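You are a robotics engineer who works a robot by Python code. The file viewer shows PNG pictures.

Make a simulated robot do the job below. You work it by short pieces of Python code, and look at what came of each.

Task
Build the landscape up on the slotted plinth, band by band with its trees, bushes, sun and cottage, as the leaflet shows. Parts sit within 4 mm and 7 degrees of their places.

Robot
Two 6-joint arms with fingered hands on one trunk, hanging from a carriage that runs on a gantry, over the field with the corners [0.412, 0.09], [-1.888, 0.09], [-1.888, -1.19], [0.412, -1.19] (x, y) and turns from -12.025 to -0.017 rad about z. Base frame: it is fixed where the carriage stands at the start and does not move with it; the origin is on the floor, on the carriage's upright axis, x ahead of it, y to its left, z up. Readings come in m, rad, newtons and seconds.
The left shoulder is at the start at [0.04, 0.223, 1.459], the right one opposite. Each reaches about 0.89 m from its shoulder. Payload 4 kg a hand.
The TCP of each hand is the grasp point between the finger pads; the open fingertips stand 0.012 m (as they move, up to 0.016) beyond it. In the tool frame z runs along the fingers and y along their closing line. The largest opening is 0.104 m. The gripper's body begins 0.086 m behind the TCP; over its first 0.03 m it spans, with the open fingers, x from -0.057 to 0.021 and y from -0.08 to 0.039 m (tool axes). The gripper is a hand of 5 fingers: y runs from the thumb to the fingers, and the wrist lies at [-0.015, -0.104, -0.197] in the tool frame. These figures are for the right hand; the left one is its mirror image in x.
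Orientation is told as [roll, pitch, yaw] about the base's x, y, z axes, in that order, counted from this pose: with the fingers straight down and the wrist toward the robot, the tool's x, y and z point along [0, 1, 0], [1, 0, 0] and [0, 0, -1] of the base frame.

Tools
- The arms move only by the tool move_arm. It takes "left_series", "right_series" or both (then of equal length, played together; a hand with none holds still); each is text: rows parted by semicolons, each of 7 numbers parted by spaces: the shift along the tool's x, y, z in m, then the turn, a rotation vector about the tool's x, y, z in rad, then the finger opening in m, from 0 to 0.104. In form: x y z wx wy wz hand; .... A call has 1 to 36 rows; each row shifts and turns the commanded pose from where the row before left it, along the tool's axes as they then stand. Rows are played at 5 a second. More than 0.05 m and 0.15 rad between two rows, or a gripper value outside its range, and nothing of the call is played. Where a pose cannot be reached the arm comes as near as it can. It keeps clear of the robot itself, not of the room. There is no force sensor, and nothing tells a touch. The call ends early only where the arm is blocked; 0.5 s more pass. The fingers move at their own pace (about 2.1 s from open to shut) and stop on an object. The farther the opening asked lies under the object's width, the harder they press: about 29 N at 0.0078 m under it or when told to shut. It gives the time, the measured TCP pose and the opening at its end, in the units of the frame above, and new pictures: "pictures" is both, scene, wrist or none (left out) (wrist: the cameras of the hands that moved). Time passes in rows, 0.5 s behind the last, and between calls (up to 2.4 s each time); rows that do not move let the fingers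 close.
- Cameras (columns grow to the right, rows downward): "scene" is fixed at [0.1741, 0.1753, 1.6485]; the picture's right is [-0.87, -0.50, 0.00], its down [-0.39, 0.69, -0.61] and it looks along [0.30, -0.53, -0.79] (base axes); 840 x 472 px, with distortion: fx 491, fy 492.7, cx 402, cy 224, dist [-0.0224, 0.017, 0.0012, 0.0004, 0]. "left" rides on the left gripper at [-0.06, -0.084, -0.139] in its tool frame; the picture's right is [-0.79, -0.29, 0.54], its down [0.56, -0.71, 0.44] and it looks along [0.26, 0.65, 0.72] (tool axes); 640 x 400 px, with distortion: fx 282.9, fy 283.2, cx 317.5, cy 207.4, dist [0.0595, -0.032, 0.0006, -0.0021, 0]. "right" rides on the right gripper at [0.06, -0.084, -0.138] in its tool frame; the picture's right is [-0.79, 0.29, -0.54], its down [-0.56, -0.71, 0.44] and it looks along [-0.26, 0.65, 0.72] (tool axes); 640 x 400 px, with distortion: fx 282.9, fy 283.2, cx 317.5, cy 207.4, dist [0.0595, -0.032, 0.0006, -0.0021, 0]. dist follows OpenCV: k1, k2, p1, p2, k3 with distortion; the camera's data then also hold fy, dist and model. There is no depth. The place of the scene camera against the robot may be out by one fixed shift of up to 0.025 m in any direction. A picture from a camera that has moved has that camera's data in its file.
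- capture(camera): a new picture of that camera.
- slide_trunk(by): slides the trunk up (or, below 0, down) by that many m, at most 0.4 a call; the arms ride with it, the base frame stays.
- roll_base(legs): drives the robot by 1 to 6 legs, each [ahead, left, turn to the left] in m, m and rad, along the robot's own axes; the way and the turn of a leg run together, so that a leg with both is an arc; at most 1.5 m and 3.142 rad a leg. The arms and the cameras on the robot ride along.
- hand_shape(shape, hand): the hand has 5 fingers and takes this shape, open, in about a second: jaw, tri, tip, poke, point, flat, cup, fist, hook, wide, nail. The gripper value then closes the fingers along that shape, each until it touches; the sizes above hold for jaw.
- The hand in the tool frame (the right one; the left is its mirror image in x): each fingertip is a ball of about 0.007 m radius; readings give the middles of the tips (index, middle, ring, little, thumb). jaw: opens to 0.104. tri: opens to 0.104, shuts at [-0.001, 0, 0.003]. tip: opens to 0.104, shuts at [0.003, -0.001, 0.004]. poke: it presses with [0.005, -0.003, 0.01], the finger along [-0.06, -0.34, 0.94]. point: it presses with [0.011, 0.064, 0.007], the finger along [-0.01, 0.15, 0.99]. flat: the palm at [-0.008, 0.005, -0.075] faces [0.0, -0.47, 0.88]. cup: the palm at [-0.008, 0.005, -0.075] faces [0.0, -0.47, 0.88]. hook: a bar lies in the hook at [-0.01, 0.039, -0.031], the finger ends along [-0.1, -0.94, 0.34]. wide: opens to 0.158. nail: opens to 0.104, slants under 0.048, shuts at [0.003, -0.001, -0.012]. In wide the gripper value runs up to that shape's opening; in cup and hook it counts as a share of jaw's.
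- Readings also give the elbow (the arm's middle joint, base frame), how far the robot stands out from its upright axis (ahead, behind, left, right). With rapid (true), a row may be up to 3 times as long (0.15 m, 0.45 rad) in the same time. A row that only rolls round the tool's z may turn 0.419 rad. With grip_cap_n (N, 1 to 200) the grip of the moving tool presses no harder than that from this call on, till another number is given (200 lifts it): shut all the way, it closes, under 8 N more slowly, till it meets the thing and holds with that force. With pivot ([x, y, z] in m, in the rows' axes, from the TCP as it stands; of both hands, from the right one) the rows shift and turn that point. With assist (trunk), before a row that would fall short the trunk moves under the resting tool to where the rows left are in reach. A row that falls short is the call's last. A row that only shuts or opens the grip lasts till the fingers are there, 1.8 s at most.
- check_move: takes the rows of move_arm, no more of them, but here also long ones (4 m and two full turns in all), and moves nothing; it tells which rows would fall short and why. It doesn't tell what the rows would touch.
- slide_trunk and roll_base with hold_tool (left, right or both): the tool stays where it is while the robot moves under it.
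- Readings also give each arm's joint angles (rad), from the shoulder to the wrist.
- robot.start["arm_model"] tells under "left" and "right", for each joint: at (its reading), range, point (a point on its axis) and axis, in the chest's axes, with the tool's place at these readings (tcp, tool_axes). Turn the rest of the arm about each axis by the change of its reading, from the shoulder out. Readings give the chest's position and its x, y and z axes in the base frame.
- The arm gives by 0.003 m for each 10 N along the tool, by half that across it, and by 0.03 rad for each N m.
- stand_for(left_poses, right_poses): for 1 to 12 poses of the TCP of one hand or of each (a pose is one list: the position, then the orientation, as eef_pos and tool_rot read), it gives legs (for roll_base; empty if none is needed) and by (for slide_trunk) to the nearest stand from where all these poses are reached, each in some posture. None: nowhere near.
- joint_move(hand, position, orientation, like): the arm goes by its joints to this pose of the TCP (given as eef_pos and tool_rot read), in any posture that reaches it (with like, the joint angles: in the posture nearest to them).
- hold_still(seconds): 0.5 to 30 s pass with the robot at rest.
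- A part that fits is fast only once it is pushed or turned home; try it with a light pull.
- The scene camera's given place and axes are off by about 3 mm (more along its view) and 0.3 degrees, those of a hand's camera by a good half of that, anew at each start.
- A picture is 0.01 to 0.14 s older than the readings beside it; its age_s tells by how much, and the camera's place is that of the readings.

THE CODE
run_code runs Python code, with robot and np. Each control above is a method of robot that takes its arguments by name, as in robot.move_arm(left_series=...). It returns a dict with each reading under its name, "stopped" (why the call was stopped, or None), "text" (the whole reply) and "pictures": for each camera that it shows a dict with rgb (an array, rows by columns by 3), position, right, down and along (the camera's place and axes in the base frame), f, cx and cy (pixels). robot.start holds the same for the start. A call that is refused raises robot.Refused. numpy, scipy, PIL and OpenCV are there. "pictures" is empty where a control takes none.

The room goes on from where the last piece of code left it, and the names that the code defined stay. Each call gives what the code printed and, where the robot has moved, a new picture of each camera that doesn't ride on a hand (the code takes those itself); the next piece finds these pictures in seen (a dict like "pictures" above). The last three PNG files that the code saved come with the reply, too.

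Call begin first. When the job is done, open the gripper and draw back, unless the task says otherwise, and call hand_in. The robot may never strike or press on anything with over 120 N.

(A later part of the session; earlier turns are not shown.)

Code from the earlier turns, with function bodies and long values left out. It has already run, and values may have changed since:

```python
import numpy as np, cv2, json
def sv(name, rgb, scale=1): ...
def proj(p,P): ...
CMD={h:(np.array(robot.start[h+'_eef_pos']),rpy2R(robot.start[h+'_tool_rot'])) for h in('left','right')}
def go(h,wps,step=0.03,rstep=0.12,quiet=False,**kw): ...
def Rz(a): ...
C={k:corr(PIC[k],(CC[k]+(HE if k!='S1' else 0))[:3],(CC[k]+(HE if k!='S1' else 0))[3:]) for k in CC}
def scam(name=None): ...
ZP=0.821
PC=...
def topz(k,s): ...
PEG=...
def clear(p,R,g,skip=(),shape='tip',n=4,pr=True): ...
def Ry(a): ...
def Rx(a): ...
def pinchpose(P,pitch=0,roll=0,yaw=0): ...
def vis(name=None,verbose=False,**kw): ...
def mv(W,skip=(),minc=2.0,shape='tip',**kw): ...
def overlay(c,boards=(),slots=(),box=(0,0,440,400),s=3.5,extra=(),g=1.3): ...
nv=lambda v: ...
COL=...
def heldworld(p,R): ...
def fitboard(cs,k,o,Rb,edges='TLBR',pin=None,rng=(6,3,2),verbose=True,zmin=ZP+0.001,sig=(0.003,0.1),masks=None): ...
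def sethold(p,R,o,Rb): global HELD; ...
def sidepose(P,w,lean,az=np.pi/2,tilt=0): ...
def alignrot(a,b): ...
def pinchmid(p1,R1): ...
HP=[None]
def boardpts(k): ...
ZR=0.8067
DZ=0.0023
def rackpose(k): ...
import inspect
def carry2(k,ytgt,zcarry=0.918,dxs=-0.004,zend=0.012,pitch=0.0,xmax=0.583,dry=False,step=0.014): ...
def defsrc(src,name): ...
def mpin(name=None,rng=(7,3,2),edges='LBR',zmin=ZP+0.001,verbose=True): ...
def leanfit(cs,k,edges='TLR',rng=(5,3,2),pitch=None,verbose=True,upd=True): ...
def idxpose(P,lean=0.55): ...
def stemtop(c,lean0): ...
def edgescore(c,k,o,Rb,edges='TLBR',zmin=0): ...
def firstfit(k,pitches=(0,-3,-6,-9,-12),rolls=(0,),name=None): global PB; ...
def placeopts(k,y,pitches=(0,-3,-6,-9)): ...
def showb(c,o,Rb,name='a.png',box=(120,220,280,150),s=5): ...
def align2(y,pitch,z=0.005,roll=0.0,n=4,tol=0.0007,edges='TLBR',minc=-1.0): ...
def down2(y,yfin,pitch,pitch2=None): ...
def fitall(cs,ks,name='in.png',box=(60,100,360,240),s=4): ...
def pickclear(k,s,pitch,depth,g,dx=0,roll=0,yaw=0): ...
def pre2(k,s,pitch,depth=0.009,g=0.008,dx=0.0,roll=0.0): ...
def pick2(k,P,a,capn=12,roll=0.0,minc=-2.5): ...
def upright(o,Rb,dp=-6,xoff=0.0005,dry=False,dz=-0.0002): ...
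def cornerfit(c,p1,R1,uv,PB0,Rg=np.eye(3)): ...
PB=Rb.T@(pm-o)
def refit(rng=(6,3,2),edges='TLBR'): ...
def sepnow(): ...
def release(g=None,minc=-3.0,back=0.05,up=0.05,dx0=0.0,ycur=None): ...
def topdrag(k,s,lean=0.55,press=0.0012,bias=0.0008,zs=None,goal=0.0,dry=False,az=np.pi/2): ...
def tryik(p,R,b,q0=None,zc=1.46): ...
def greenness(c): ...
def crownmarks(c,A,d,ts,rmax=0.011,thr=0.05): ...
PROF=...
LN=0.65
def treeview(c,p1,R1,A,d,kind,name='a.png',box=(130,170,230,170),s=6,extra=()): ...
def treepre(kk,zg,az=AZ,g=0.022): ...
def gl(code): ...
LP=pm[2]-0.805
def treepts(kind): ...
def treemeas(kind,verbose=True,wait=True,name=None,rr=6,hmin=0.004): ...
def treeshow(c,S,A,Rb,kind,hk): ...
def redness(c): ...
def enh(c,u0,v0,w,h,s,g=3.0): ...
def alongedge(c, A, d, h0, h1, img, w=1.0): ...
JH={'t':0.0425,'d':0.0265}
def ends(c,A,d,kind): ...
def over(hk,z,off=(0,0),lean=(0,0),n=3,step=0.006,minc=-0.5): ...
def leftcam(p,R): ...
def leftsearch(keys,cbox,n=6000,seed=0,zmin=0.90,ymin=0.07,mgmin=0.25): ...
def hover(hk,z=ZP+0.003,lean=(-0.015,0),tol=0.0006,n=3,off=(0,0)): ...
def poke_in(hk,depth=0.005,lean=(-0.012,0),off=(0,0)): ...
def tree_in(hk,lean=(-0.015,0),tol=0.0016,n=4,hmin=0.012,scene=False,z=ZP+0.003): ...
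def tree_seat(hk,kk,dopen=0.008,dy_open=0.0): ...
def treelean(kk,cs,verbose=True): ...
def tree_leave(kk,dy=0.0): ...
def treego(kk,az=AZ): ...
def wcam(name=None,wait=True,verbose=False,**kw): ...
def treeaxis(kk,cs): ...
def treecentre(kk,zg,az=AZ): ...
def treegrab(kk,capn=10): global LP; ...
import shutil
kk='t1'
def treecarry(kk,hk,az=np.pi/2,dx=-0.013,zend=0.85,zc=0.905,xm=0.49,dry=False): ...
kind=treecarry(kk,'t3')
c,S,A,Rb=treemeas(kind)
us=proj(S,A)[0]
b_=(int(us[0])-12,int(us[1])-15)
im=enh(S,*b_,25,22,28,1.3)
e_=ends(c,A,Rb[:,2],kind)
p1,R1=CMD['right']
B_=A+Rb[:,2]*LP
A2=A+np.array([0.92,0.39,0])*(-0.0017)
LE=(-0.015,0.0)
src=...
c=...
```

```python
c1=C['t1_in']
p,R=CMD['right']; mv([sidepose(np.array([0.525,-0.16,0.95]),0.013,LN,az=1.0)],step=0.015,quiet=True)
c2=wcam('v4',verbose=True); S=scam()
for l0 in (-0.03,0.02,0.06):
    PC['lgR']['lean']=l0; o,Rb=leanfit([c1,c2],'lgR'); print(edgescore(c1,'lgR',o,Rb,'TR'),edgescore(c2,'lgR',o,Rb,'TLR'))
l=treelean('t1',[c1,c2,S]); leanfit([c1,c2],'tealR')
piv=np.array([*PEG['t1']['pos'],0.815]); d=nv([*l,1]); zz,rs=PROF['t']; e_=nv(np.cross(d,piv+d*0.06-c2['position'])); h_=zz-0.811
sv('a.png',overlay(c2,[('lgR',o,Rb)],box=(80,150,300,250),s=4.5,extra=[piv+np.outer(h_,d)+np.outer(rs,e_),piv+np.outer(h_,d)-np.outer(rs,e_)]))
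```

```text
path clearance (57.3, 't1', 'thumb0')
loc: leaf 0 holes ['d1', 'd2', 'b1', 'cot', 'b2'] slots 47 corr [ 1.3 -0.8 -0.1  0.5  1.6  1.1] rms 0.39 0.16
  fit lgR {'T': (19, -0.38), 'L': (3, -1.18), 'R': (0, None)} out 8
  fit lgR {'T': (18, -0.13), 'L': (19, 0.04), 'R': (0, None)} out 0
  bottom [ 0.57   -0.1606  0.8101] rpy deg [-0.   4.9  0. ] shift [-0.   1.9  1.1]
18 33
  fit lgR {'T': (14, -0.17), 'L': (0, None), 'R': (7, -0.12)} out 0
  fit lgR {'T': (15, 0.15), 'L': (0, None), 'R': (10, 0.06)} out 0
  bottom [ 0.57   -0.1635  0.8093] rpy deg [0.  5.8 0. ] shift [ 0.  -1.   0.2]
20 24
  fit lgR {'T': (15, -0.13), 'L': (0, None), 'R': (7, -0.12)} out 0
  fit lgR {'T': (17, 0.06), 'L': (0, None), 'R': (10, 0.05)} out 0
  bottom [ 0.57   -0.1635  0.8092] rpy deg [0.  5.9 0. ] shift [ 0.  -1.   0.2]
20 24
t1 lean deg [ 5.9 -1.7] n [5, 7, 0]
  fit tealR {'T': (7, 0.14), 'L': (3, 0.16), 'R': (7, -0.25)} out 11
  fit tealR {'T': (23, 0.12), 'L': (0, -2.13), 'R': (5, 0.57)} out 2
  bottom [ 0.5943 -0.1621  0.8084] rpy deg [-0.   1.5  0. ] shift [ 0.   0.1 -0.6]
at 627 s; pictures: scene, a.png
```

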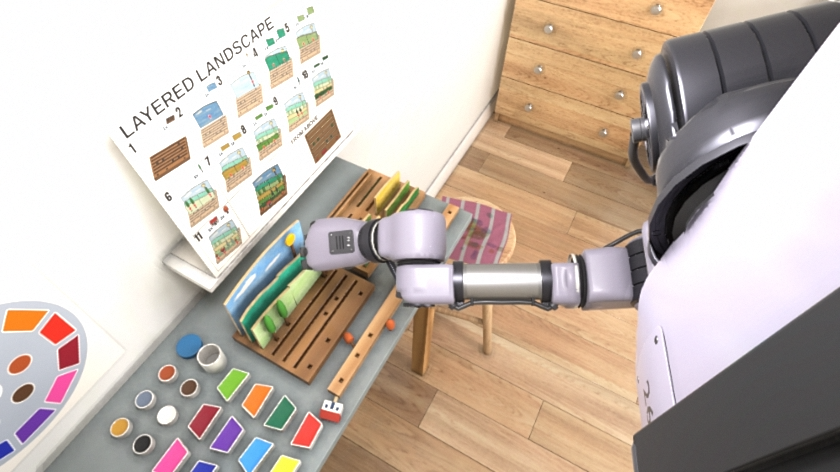

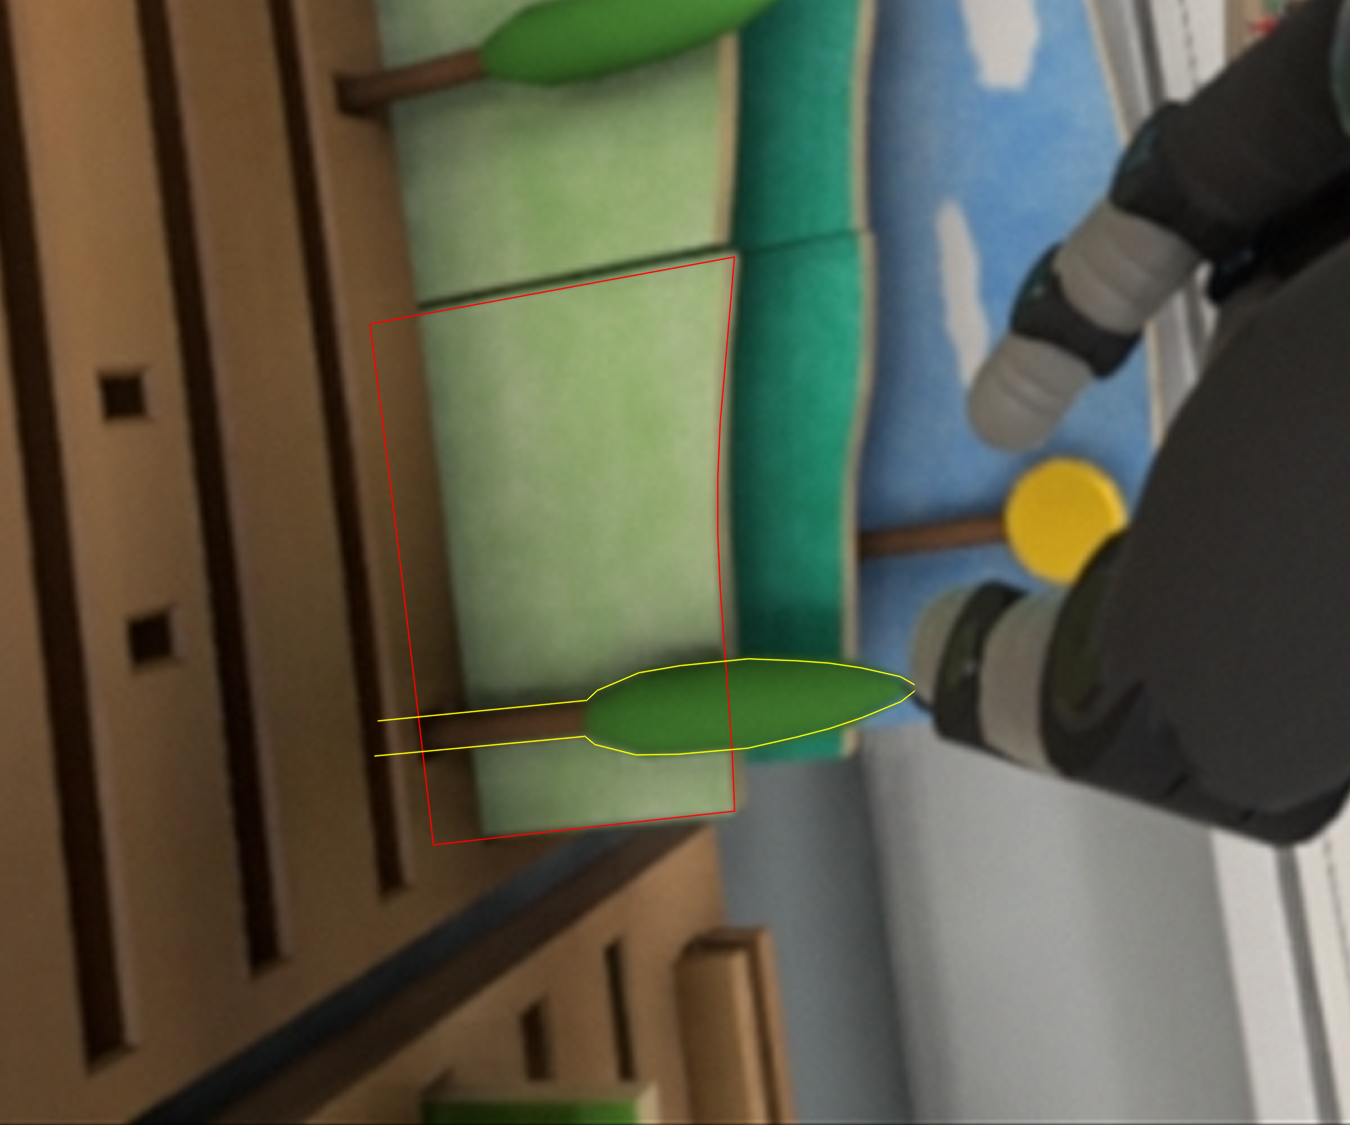

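```python
PC['lgR']['lean']=np.radians(5.0); PEG['t1']['lean']=np.radians([5.3,-1.8])
go('right',[(None,None,0.008,4)],quiet=True); print(sepnow())
for s_ in (0.018,0.026,0.032):
    for ln in (0.55,0.75):
        for az in (np.pi/2,1.3): print(s_,ln,az,end=' '); topdrag('lgR',s_,lean=ln,az=az,dry=True,goal=-0.01)
```

```text
0.023720455307603184
0.018 0.55 1.5707963267948966 lgR contact z 0.8879 x 0.5763 clear [(9.2, 'tealR', 'thumb0'), (9.7, 'sky', 'little1')] [(12.6, 'lgL', 'index0'), (13.3, 't1', 'thumb0')]
0.018 0.55 1.3 lgR contact z 0.8879 x 0.5763 clear [(8.7, 'tealR', 'index0'), (10.2, 'sky', 'little1')] [(11.8, 'lgL', 'index0'), (15.0, 'tealR', 'index0')]
0.018 0.75 1.5707963267948966 lgR contact z 0.8879 x 0.5763 clear [(9.2, 'tealR', 'thumb0'), (11.2, 't1', 'thumb1')] [(12.5, 'lgL', 'index0'), (13.6, 't1', 'thumb0')]
0.018 0.75 1.3 lgR contact z 0.8879 x 0.5763 clear [(8.8, 'tealR', 'index0'), (10.6, 'lgL', 'index0')] [(10.7, 'lgL', 'index0'), (15.1, 'tealR', 'index0')]
0.026 0.55 1.5707963267948966 lgR contact z 0.8899 x 0.5764 clear [(6.2, 'lgL', 'index0'), (9.1, 'tealR', 'thumb0')] [(6.2, 'lgL', 'index0'), (15.6, 'tealR', 'thumb0')]
0.026 0.55 1.3 lgR contact z 0.8899 x 0.5764 clear [(6.6, 'lgL', 'index0'), (8.6, 'tealR', 'index0')] [(6.0, 'lgL', 'index0'), (15.1, 'tealR', 'index0')]
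0.026 0.75 1.5707963267948966 lgR contact z 0.8899 x 0.5764 clear [(5.9, 'lgL', 'index0'), (9.0, 'tealR', 'thumb0')] [(6.0, 'lgL', 'index0'), (15.5, 'tealR', 'thumb0')]
0.026 0.75 1.3 lgR contact z 0.8899 x 0.5764 clear [(5.7, 'lgL', 'index0'), (8.7, 'tealR', 'index0')] [(5.5, 'lgL', 'index0'), (15.2, 'tealR', 'index0')]
0.032 0.55 1.5707963267948966 lgR contact z 0.8914 x 0.5766 clear [(1.9, 'lgL', 'index0'), (9.0, 'tealR', 'thumb0')] [(1.7, 'lgL', 'index0'), (15.6, 'tealR', 'thumb0')]
0.032 0.55 1.3 lgR contact z 0.8914 x 0.5766 clear [(3.1, 'lgL', 'index0'), (8.5, 'tealR', 'index0')] [(1.7, 'lgL', 'index0'), (15.1, 'tealL', 'index0')]
0.032 0.75 1.5707963267948966 lgR contact z 0.8914 x 0.5766 clear [(1.6, 'lgL', 'index0'), (8.9, 'tealR', 'thumb0')] [(1.5, 'lgL', 'index0'), (15.6, 'tealR', 'thumb0')]
0.032 0.75 1.3 lgR contact z 0.8914 x 0.5766 clear [(2.8, 'lgL', 'index0'), (8.6, 'tealR', 'index0')] [(1.5, 'lgL', 'index0'), (15.2, 'tealL', 'index0')]
at 628 s; pictures: scene
```

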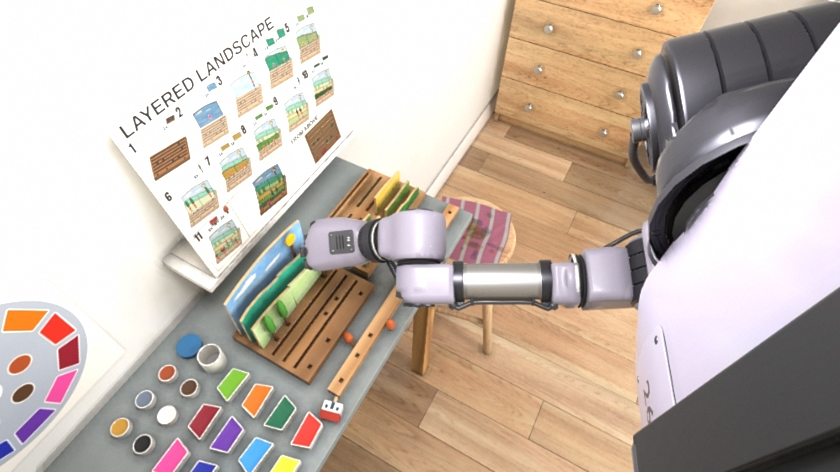

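```python
c=topdrag('lgR',0.02,lean=0.65,press=0.001,zs=0.93,goal=-0.008,bias=0.0003)
p,R=CMD['right']; mv([(p+[-0.01,0,0.025],None),sidepose(np.array([0.525,-0.16,0.95]),0.013,LN,az=1.0)],step=0.015,quiet=True)
c2=wcam('v5'); S=scam(); o,Rb=leanfit([c,c2],'lgR'); PEG['t1']['lean']=np.radians([2,-1.8]); l=treelean('t1',[c2,S])
def treeoutl(kk,c):
    v=PEG[kk]; piv=np.array([*v['pos'],0.815]); d=nv([*v.get('lean',[0,0]),1]); zz,rs=PROF[v['kind']]; e_=nv(np.cross(d,piv+d*0.06-c['position'])); h_=zz-0.811
    return [piv+np.outer(h_,d)+np.outer(rs,e_),piv+np.outer(h_,d)-np.outer(rs,e_)]
sv('a.png',overlay(c2,[('lgR',o,Rb)],box=(80,150,300,250),s=4.5,extra=treeoutl('t1',c2)))
```

```text
lgR contact z 0.8884 x 0.5763 clear [(9.2, 'tealR', 'thumb0'), (10.8, 'lgL', 'index0')] [(11.0, 'lgL', 'index0'), (15.4, 't1', 'thumb0')]
path clearance (5.1, 'lgR', 'index0')
  (few marks: y taken from the last good fix, 0.6 mm)
 lag [-0.2 -2.7  0.6] tips moved [2.7 0. ]
 lag [-0.5 -1.3  1.2]
  fit lgR {'T': (17, -0.15), 'L': (0, None), 'R': (0, None)} out 4
  bottom [ 0.5707 -0.1622  0.8091] rpy deg [-0.  -0.8  0. ] shift [0.  0.2 0.1]
path clearance (20.5, 'lgR', 'index0')
  fit lgR {'T': (16, -0.04), 'L': (0, None), 'R': (0, None)} out 6
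  fit lgR {'T': (18, -0.35), 'L': (0, -2.48), 'R': (12, -0.17)} out 5
  bottom [ 0.5707 -0.163   0.8094] rpy deg [-0.  -1.2  0. ] shift [ 0.  -0.5  0.4]
t1 lean deg [-0.1 -0.1] n [6, 0]
at 642 s; pictures: scene, a.png
```

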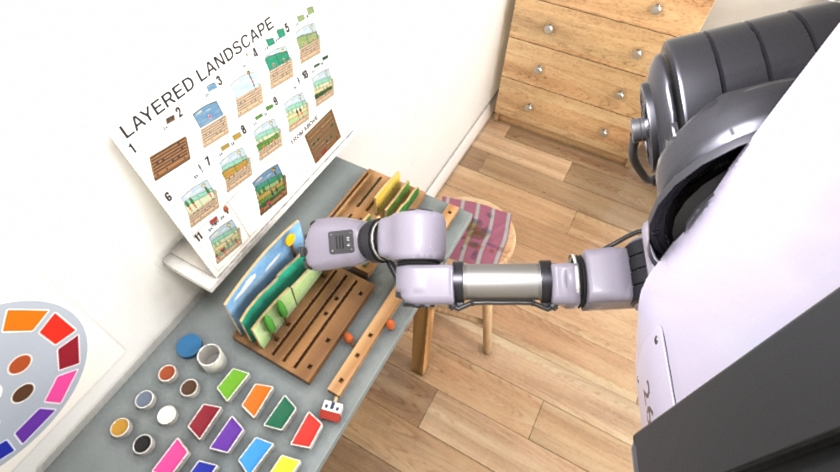

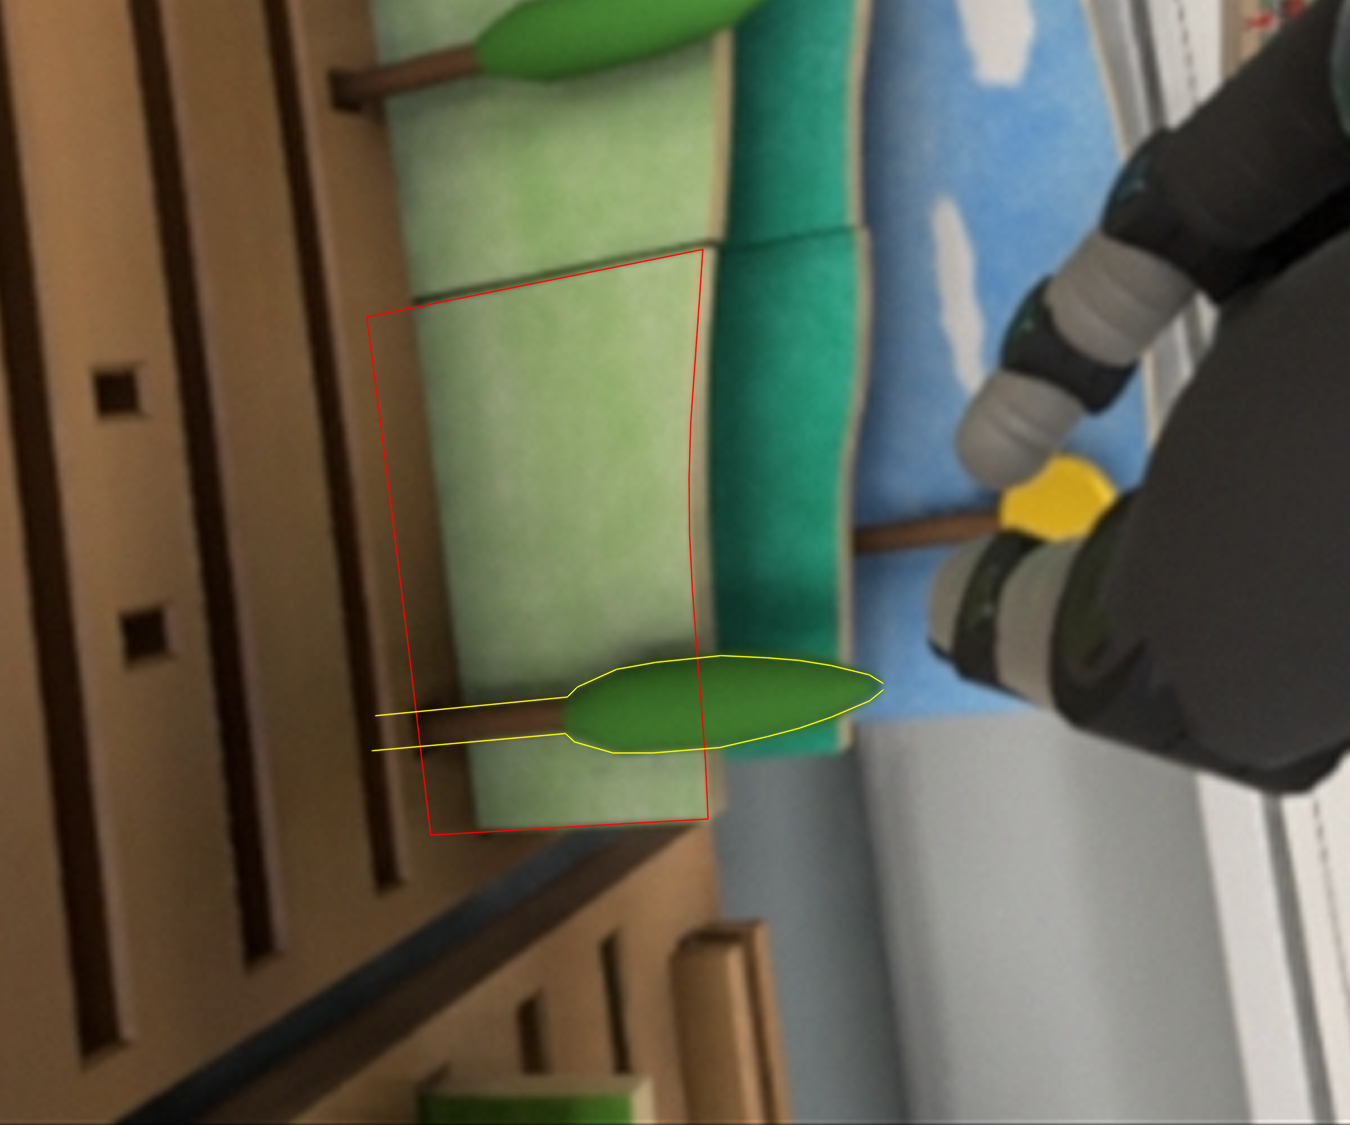

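```python
def placeclear(k,s,hp,bp,depth,g,roll=0,yaw=0,dz=0):
    v=PC[k]; z=float(topz(k,s))-depth+(0 if 'dz' in v else DZ)+dz
    return clear(*pinchpose([v['dest'][0]+np.radians(bp)*(z-0.815),v['dest'][1]+s,z],np.radians(hp),np.radians(roll),np.radians(yaw)),g,skip=[k],pr=False)
fm=lambda r:'%5.1f %-5s %-7s'%r
for s_ in (0.04,0.006,-0.027,-0.031,-0.036):
    for ro in (0,-15,15,-30):
        print('yelL s',s_,'roll',ro,'| pick',fm(pickclear('yelL',s_,-10,0.009,0.009,roll=ro)[0]),'| hold',fm(placeclear('yelL',s_,-10,-3,0.009,-0.002,ro)[0]),'| open',fm(placeclear('yelL',s_,-14,-3,0.009,0.008,ro)[0]))
for s_ in (0.0,0.01,0.02,0.03):
    for ro in (0,-15,15):
        print('yelR s',s_,'roll',ro,'| pick',fm(pickclear('yelR',s_,-10,0.009,0.009,roll=ro)[0]),'| hold',fm(placeclear('yelR',s_,-10,-3,0.009,-0.002,ro)[0]),'| open',fm(placeclear('yelR',s_,-14,-3,0.009,0.008,ro)[0]))
```

```text
yelL s 0.04 roll 0 | pick  10.4 grnR  thumb0  | hold  -2.4 t3    middle1 | open  -1.3 t3    index1 
yelL s 0.04 roll -15 | pick   9.9 grnR  thumb0  | hold  -8.4 t3    middle1 | open  -4.8 t3    middle1
yelL s 0.04 roll 15 | pick  11.0 grnR  thumb0  | hold  -7.9 t3    index1  | open  -8.5 t3    index1 
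yelL s 0.04 roll -30 | pick   9.4 grnR  thumb0  | hold   2.4 t3    middle1 | open   0.8 t3    index0 
yelL s 0.006 roll 0 | pick  11.8 grnR  thumb0  | hold  -1.9 t2    middle1 | open  -2.2 t2    index1 
yelL s 0.006 roll -15 | pick  11.2 grnR  thumb0  | hold  -7.7 t2    middle1 | open  -5.3 t2    middle1
yelL s 0.006 roll 15 | pick  12.4 grnR  thumb0  | hold  -9.1 t2    index1  | open  -9.1 t2    index1 
yelL s 0.006 roll -30 | pick  10.7 grnR  thumb0  | hold  -6.3 t3    index1  | open  -4.1 t3    index1 
yelL s -0.027 roll 0 | pick   6.3 grnR  thumb0  | hold   2.7 lgL   index1  | open   0.8 lgL   index1 
yelL s -0.027 roll -15 | pick   5.9 grnR  thumb0  | hold   1.7 t2    index1  | open   0.9 lgL   index1 
yelL s -0.027 roll 15 | pick   6.8 grnR  thumb0  | hold   2.4 lgL   index1  | open   0.2 lgL   index1 
yelL s -0.027 roll -30 | pick   5.5 grnR  thumb0  | hold  -7.8 t2    index1  | open  -5.4 t2    index1 
yelL s -0.031 roll 0 | pick   5.7 grnR  thumb0  | hold   2.6 lgL   index1  | open   0.9 lgL   index1 
yelL s -0.031 roll -15 | pick   5.3 grnR  thumb0  | hold   2.1 lgL   index1  | open   0.8 lgL   index1 
yelL s -0.031 roll 15 | pick   6.2 grnR  thumb0  | hold   2.3 lgL   index1  | open   0.3 lgL   index1 
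yelL s -0.031 roll -30 | pick   4.9 grnR  thumb0  | hold  -5.8 t2    index2  | open  -4.4 t2    index2 
yelL s -0.036 roll 0 | pick   5.1 grnR  thumb0  | hold   2.6 lgL   index1  | open   1.0 lgL   index1 
yelL s -0.036 roll -15 | pick   4.7 grnR  thumb0  | hold   2.1 lgL   index1  | open   0.8 lgL   index1 
yelL s -0.036 roll 15 | pick   5.5 grnR  thumb0  | hold   2.3 lgL   index1  | open  -0.2 lgR   index1 
yelL s -0.036 roll -30 | pick   4.1 grnR  thumb0  | hold  -1.9 t2    index2  | open  -0.3 t2    index2 
yelR s 0.0 roll 0 | pick  -0.1 grnL  index0  | hold -10.6 t1    middle1 | open -11.5 t1    middle1
yelR s 0.0 roll -15 | pick   0.1 grnL  index0  | hold  -1.4 t1    middle1 | open  -1.3 t1    middle1
yelR s 0.0 roll 15 | pick  -0.3 grnL  index0  | hold -11.3 t1    middle1 | open -10.1 t1    middle1
yelR s 0.01 roll 0 | pick  -0.2 grnL  index0  | hold  -3.2 t1    ring1   | open  -1.5 t1    middle1
yelR s 0.01 roll -15 | pick  -0.0 grnL  index0  | hold   1.1 lgR   index1  | open  -0.7 lgR   index1 
yelR s 0.01 roll 15 | pick  -0.6 grnL  index0  | hold -11.5 t1    middle2 | open -11.1 t1    middle2
yelR s 0.02 roll 0 | pick  -0.2 grnL  index0  | hold   0.5 t1    ring1   | open  -0.8 lgR   index1 
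yelR s 0.02 roll -15 | pick  -0.1 grnL  index0  | hold   0.8 lgR   index1  | open  -0.6 lgR   index1 
yelR s 0.02 roll 15 | pick  -0.8 grnL  index0  | hold  -6.0 t1    ring1   | open  -4.1 t1    ring1  
yelR s 0.03 roll 0 | pick  -0.2 grnL  index0  | hold   0.9 lgR   index1  | open  -0.7 lgR   index1 
yelR s 0.03 roll -15 | pick  -0.1 grnL  index0  | hold   0.7 lgR   index1  | open  -0.6 lgR   index1 
yelR s 0.03 roll 15 | pick  -0.8 grnL  index0  | hold  -0.9 t1    ring1   | open  -1.2 lgR   index1
at 642 s; pictures: none, as the robot has not moved
```

```python
def treeclear(k,s,hp,bp,depth,g,roll):
    return [r for r in placeclear(k,s,hp,bp,depth,g,roll) if r[1] in PEG][0]
for s_ in (-0.019,-0.022,-0.025,-0.028):
    print(s_,[(ro,treeclear('yelL',s_,-10,-3,0.009,-0.002,ro)[0],treeclear('yelL',s_,-14,-3,0.009,0.008,ro)[0]) for ro in (0,8,15,22)])
p,R=CMD['right']; mv([(p+[-0.01,0,0.025],None)],quiet=True)
k='yelL'; P,a=pre2(k,-0.023,-12,depth=0.009,g=0.011,roll=10)
```

```text
-0.019 [(0, -3.2, -2.9), (8, -3.2, -2.9), (15, -3.3, -3.0), (22, -3.3, -3.0)]
-0.022 [(0, -0.6, 0.1), (8, -0.6, 0.0), (15, -0.7, -0.0), (22, -0.7, -0.1)]
-0.025 [(0, 2.2, 3.0), (8, 2.2, 3.0), (15, 2.1, 2.9), (22, 2.1, 2.8)]
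-0.028 [(0, 5.0, 6.0), (8, 5.0, 6.0), (15, 4.9, 5.9), (22, 4.9, 5.8)]
path clearance (53.8, 't1', 'thumb0')
grip [ 0.5512 -0.4437  0.8624] [(6.3, 'grnR', 'thumb0'), (27.6, 'dgL', 'thumb0'), (30.7, 'rack', 'thumb0'), (48.7, 'table', 'thumb0')]
path clearance (11.2, 'yelL', 'thumb0')
  (few marks and no near fix)
 servo 0 err mm [-0.6 -2.1  0.4] mrad [-5.7 -0.6 -4.3]
  (few marks and no near fix)
 servo 1 err mm [ 0.7 -1.5  1.4] mrad [-5.1 -1.9 -3.6]
  fit yelL {'T': (18, 0.03), 'L': (11, -0.09), 'R': (0, -1.79)} out 3
  bottom [ 0.5511 -0.4223  0.8067] rpy deg [-0.   1.1 -0. ] shift [-0.  -1.6  0. ]
board at grip height [ 0.5521 -0.4453  0.8624] pinch [ 0.5522 -0.4451  0.8851] tips [[ 0.5651 -0.4487  0.8876]
 [ 0.5393 -0.4416  0.8826]]
at 649 s; pictures: scene, pre.png
```

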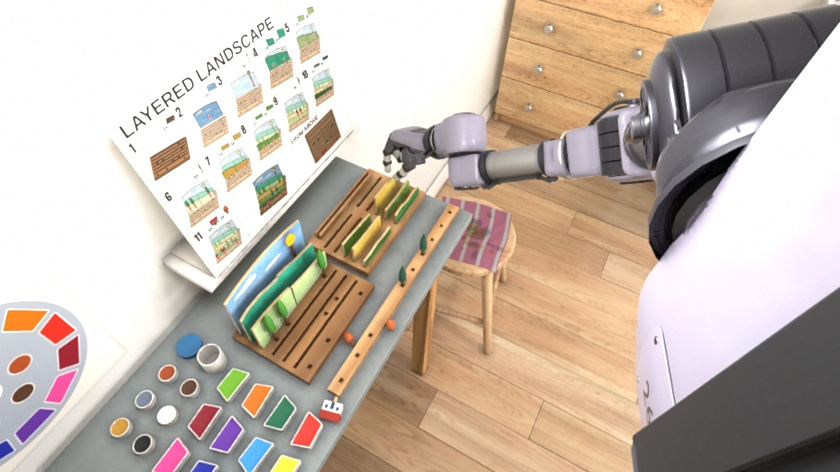

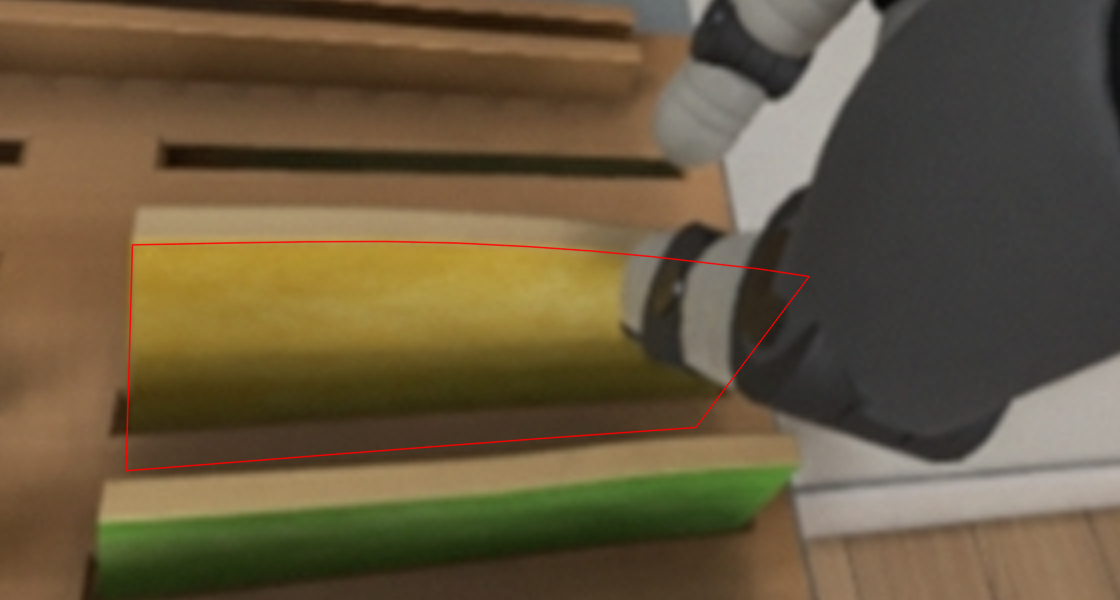

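```python
PC[k]['pos']=np.array([0.5512,-0.4223]); P=np.array([0.5516,-0.4483,float(topz(k,-0.026))-0.010])
c,(p1,R1)=vis(); CMD['right']=(p1,R1)
mv([pinchpose(P+[0,0,0.02],a,0)+(None,3)],quiet=True)
c,(p1,R1)=vis(); o,Rb=fitboard([c],k,*rackpose(k)[1:],edges='TLR',pin=np.array([*PC[k]['pos'],0.813]),rng=(5,3,2),zmin=0.822,sigv=(0.0004,0.001,0.0005,0.001,0.05,0.001)); gp=o+Rb@[0,-0.026,P[2]-ZR]; print(gp,pinchmid(p1,R1))
CMD['right']=(p1,R1); P[:2]=gp[:2]; PC[k]['pos']=o[:2].copy()
pick2(k,P,a,capn=18)
```

```text
(few marks and no near fix)
path clearance (2.9, 'yelL', 'thumb0')
  (few marks and no near fix)
  fit yelL {'T': (19, 0.0), 'L': (12, 0.02), 'R': (1, -1.35)} out 4
  bottom [ 0.5506 -0.4219  0.8067] rpy deg [-0.   0.9 -0. ] shift [-0.5  0.4 -0. ]
[ 0.5515 -0.4479  0.8607] [ 0.5509 -0.4479  0.8805]
path clearance (4.8, 'grnR', 'thumb0')
  (few marks and no near fix)
lag [ 0.6 -0.1 -1.2] tips [[ 0.5652 -0.4514  0.8629]
 [ 0.5396 -0.4444  0.8568]]
  (few marks and no near fix)
0.0013 [0.0057, 0.0062, 0.0038] [-0.0019, -0.0049, 0.0017] pinch [ 0.5521 -0.4497  0.8606]
  (few marks and no near fix)
lag [1.8 1.1 0.7]
0.0018 [0.0057, 0.0062, 0.0038] [-0.0014, -0.005, 0.0021]
at 658 s; pictures: scene, pick.png
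```

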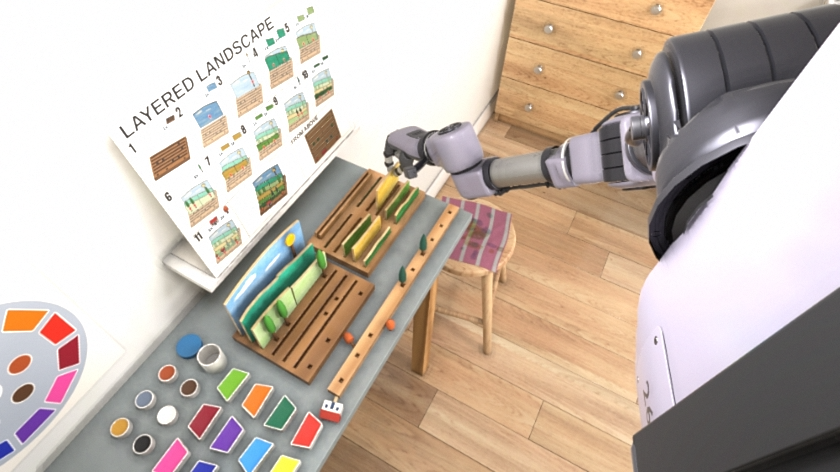

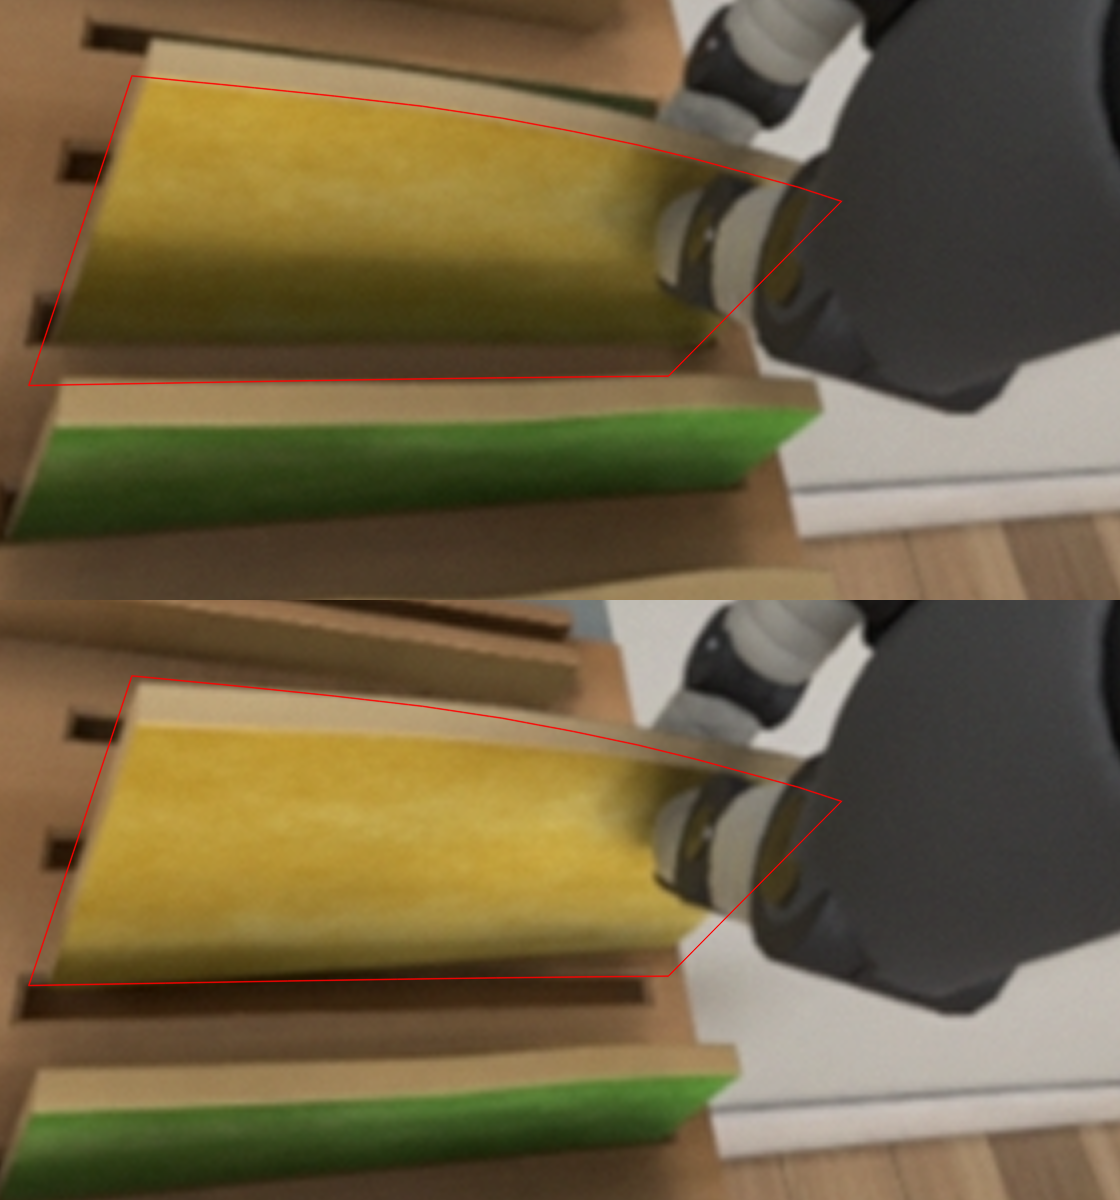

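```python
def firstfit2(k,cands=((0,0,0),(-5,0,0),(-5,0,4),(-5,0,-4),(-9,0,0),(-5,-4,4),(-5,4,-4),(4,0,0))):
    global PB
    c,(p1,R1)=vis(); o0,Rb0=heldworld(p1,R1); pm=pinchmid(p1,R1); PB=Rb0.T@(pm-o0); PB[0]=0; best=None
    for pt,ro,ya in cands:
        Rg=Rz(np.radians(ya))@Ry(np.radians(pt))@Rx(np.radians(ro))@Rb0
        try: o,Rb=fitboard([c],k,pm-Rg@PB,Rg,pin=pm,rng=(7,4,2),sig=(0.0015,0.1),verbose=False)
        except ValueError: continue
        sc_=edgescore(c,k,o,Rb)
        if best is None or sc_>best[0]: best=(sc_,o,Rb)
    _,o,Rb=best; o,Rb=fitboard([c],k,o,Rb,pin=pm,rng=(2,2),sig=(0.001,0.08)); print('score',best[0],'pinch in board',PB,'->',Rb.T@(pm-o)); PB=Rb.T@(pm-o)
    sethold(p1,R1,o,Rb); CMD['right']=(p1,R1); PC[k]['pos']=None; HP[0]=boardpts(k)
    sv('a.png',overlay(c,[(k,o,Rb)],box=(110,215,280,150),s=4)); return c,o,Rb
c,o,Rb=firstfit2(k); placeopts(k,-0.0625)
```

```text
(few marks and no near fix)
  fit yelL {'T': (16, -0.03), 'L': (17, 0.04), 'B': (11, 0.02), 'R': (0, None)} out 8
  bottom [ 0.5631 -0.4225  0.8352] rpy deg [ -1.4 -12.    1.9] shift [ 0.1  0.  -0. ]
score 37 pinch in board [ 0.     -0.0273  0.0531] -> [-0.0009 -0.0266  0.052 ]
0 [((0.1, 'lgL', 'index1'), -2.9), ((-2.4, 'lgL', 'index1'), -5.9), ((-4.4, 'lgL', 'index1'), -7.8)]
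-3 [((3.7, 'lgL', 'index1'), 0.5), ((1.6, 'lgL', 'index1'), -2.0), ((-0.2, 'lgL', 'index1'), -3.8)]
-6 [((5.3, 't2', 'index0'), 4.0), ((5.1, 't2', 'index0'), 2.0), ((4.1, 'lgL', 'index1'), 0.5)]
-9 [((6.9, 't2', 'index0'), 6.6), ((6.7, 't2', 'index0'), 6.1), ((7.0, 't2', 'index0'), 4.9)]
at 659 s; pictures: scene, a.png
```

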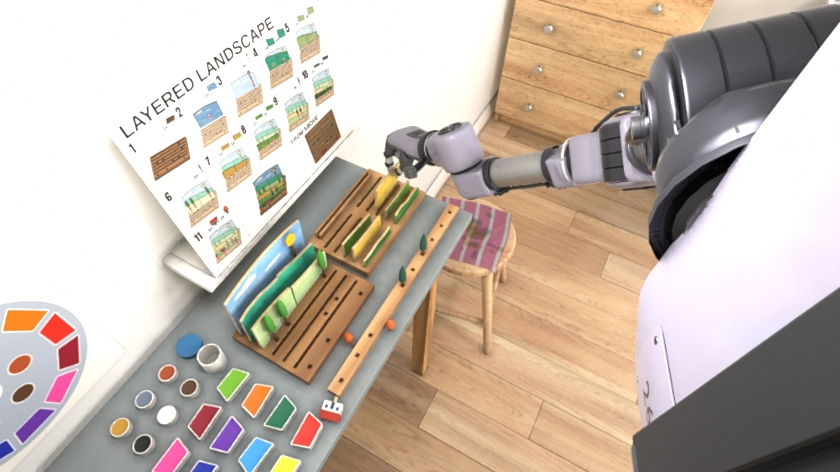

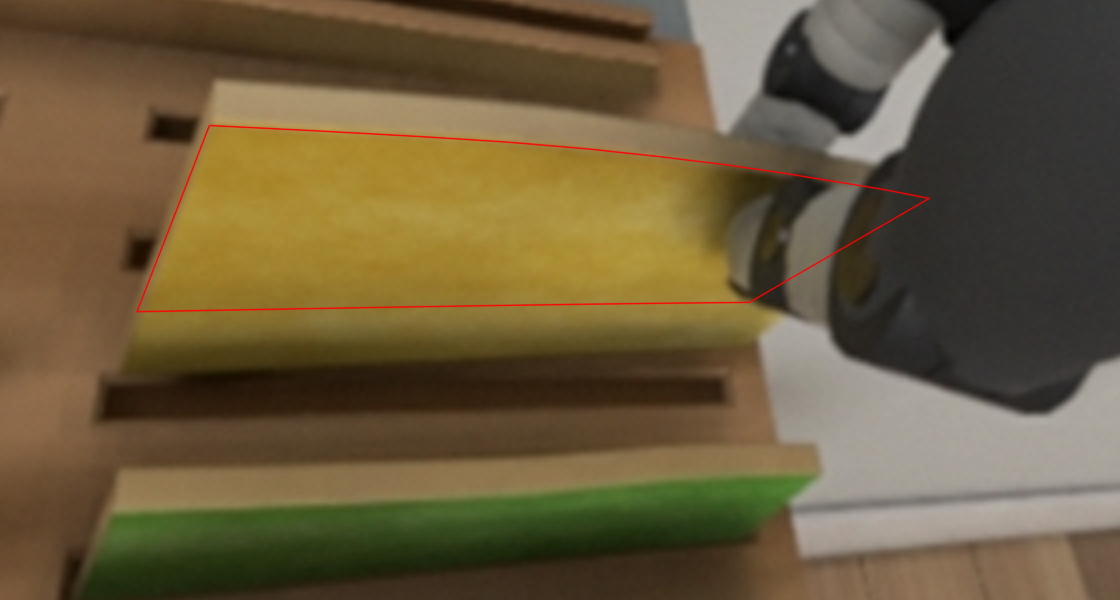

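```python
p1,R1=CMD['right']; pm=pinchmid(p1,R1); cv=lambda u,v:np.array([u,v])/4+[110,215]-0.375
o,Rb=cornerfit(c,p1,R1,{0:cv(210,125),12:cv(121,377),11:cv(757,340)},np.array([0,-0.0267,0.0531]))
o,Rb=fitboard([c],k,o,Rb,pin=pm,rng=(2,2),sig=(0.001,0.05)); PB=Rb.T@(pm-o); print(PB); sethold(p1,R1,o,Rb)
sv('a.png',overlay(c,[(k,o,Rb)],box=(110,215,280,150),s=4)); placeopts(k,-0.0625); print(COL)
```

```text
cornerfit [-0.1 -0.1  0.6  0.2 -0.9 -0.   0.3 -0.  -0.7 -0.1 -0.3  0.2] [ 0.0002 -0.0268  0.0517] [-1.2267 -4.4851  3.0797]
  fit yelL {'T': (16, 0.06), 'L': (16, -0.01), 'B': (16, 0.02), 'R': (0, None)} out 4
  bottom [ 0.5547 -0.4214  0.8338] rpy deg [-0.7 -4.9  2.7] shift [-0.6  0.4 -0.9]
[ 0.0007 -0.0271  0.0525]
0 [((1.6, 'lgL', 'index0'), -2.5), ((-0.3, 'lgL', 'index1'), -3.8), ((-2.1, 'lgL', 'index1'), -4.8)]
-3 [((4.1, 't2', 'index0'), 1.1), ((3.7, 'lgL', 'index1'), 0.1), ((2.3, 'lgL', 'index1'), -0.7)]
-6 [((5.2, 't2', 'index0'), 4.8), ((5.1, 't2', 'index0'), 4.0), ((5.3, 't2', 'index0'), 3.5)]
-9 [((6.7, 't2', 'index0'), 6.8), ((6.6, 't2', 'index0'), 6.7), ((6.8, 't2', 'index0'), 6.8)]
{'sky': array([-0.7071,  0.    ,  0.7071]), 'teal': array([-0.7715,  0.6172,  0.1543]), 'lg': array([-0.5569,  0.7956, -0.2387]), 'yel': array([ 0.4082,  0.4082, -0.8165]), 'grn': array([-0.4082,  0.8165, -0.4082]), 'dg': array([-0.6172,  0.7715, -0.1543])}
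at 659 s; pictures: a.png
```

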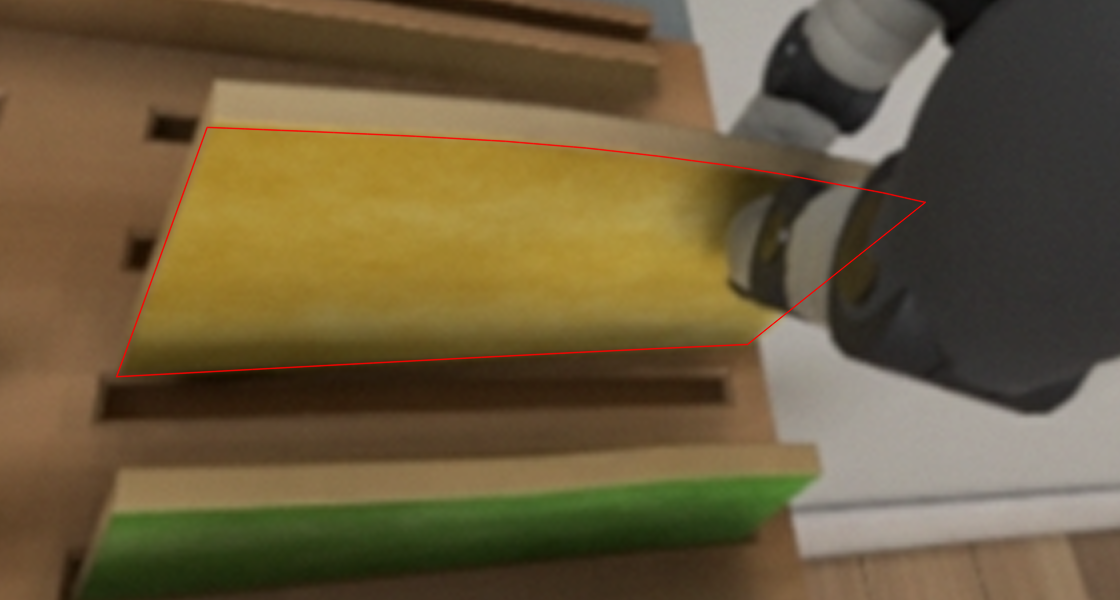

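```python
W=carry2(k,-0.0635,pitch=np.radians(-4),dxs=-0.010,zend=0.012,zcarry=0.90,xmax=0.53,dry=True)
carry2(k,-0.0635,pitch=np.radians(-4),dxs=-0.010,zend=0.012,zcarry=0.90,xmax=0.53)
c,o,Rb=mpin(edges='TLBR',rng=(5,3,2)); showb(c,o,Rb,box=(100,210,280,150)); print(c.get('ny'))
```

```text
0 (13.8, 'rack', 'held')
1 (13.8, 'rack', 'held')
2 (13.8, 'rack', 'held')
3 (9.5, 'plinth', 'held')
path clearance (9.5, 'plinth', 'held')
  fit yelL {'T': (16, 0.04), 'L': (18, 0.0), 'B': (1, -0.01), 'R': (0, None)} out 0
  bottom [ 0.54   -0.0648  0.8323] rpy deg [-0.4 -6.2 -3.3] shift [-0.6 -0.4 -0.3]
  BL [ 0.543  -0.0152  0.8319] BR [ 0.5371 -0.1144  0.8326] lag [ 0.  -0.7 -0.8] thumb [-0.0002, -0.006, 0.0024]
6
at 668 s; pictures: scene, a.png
```

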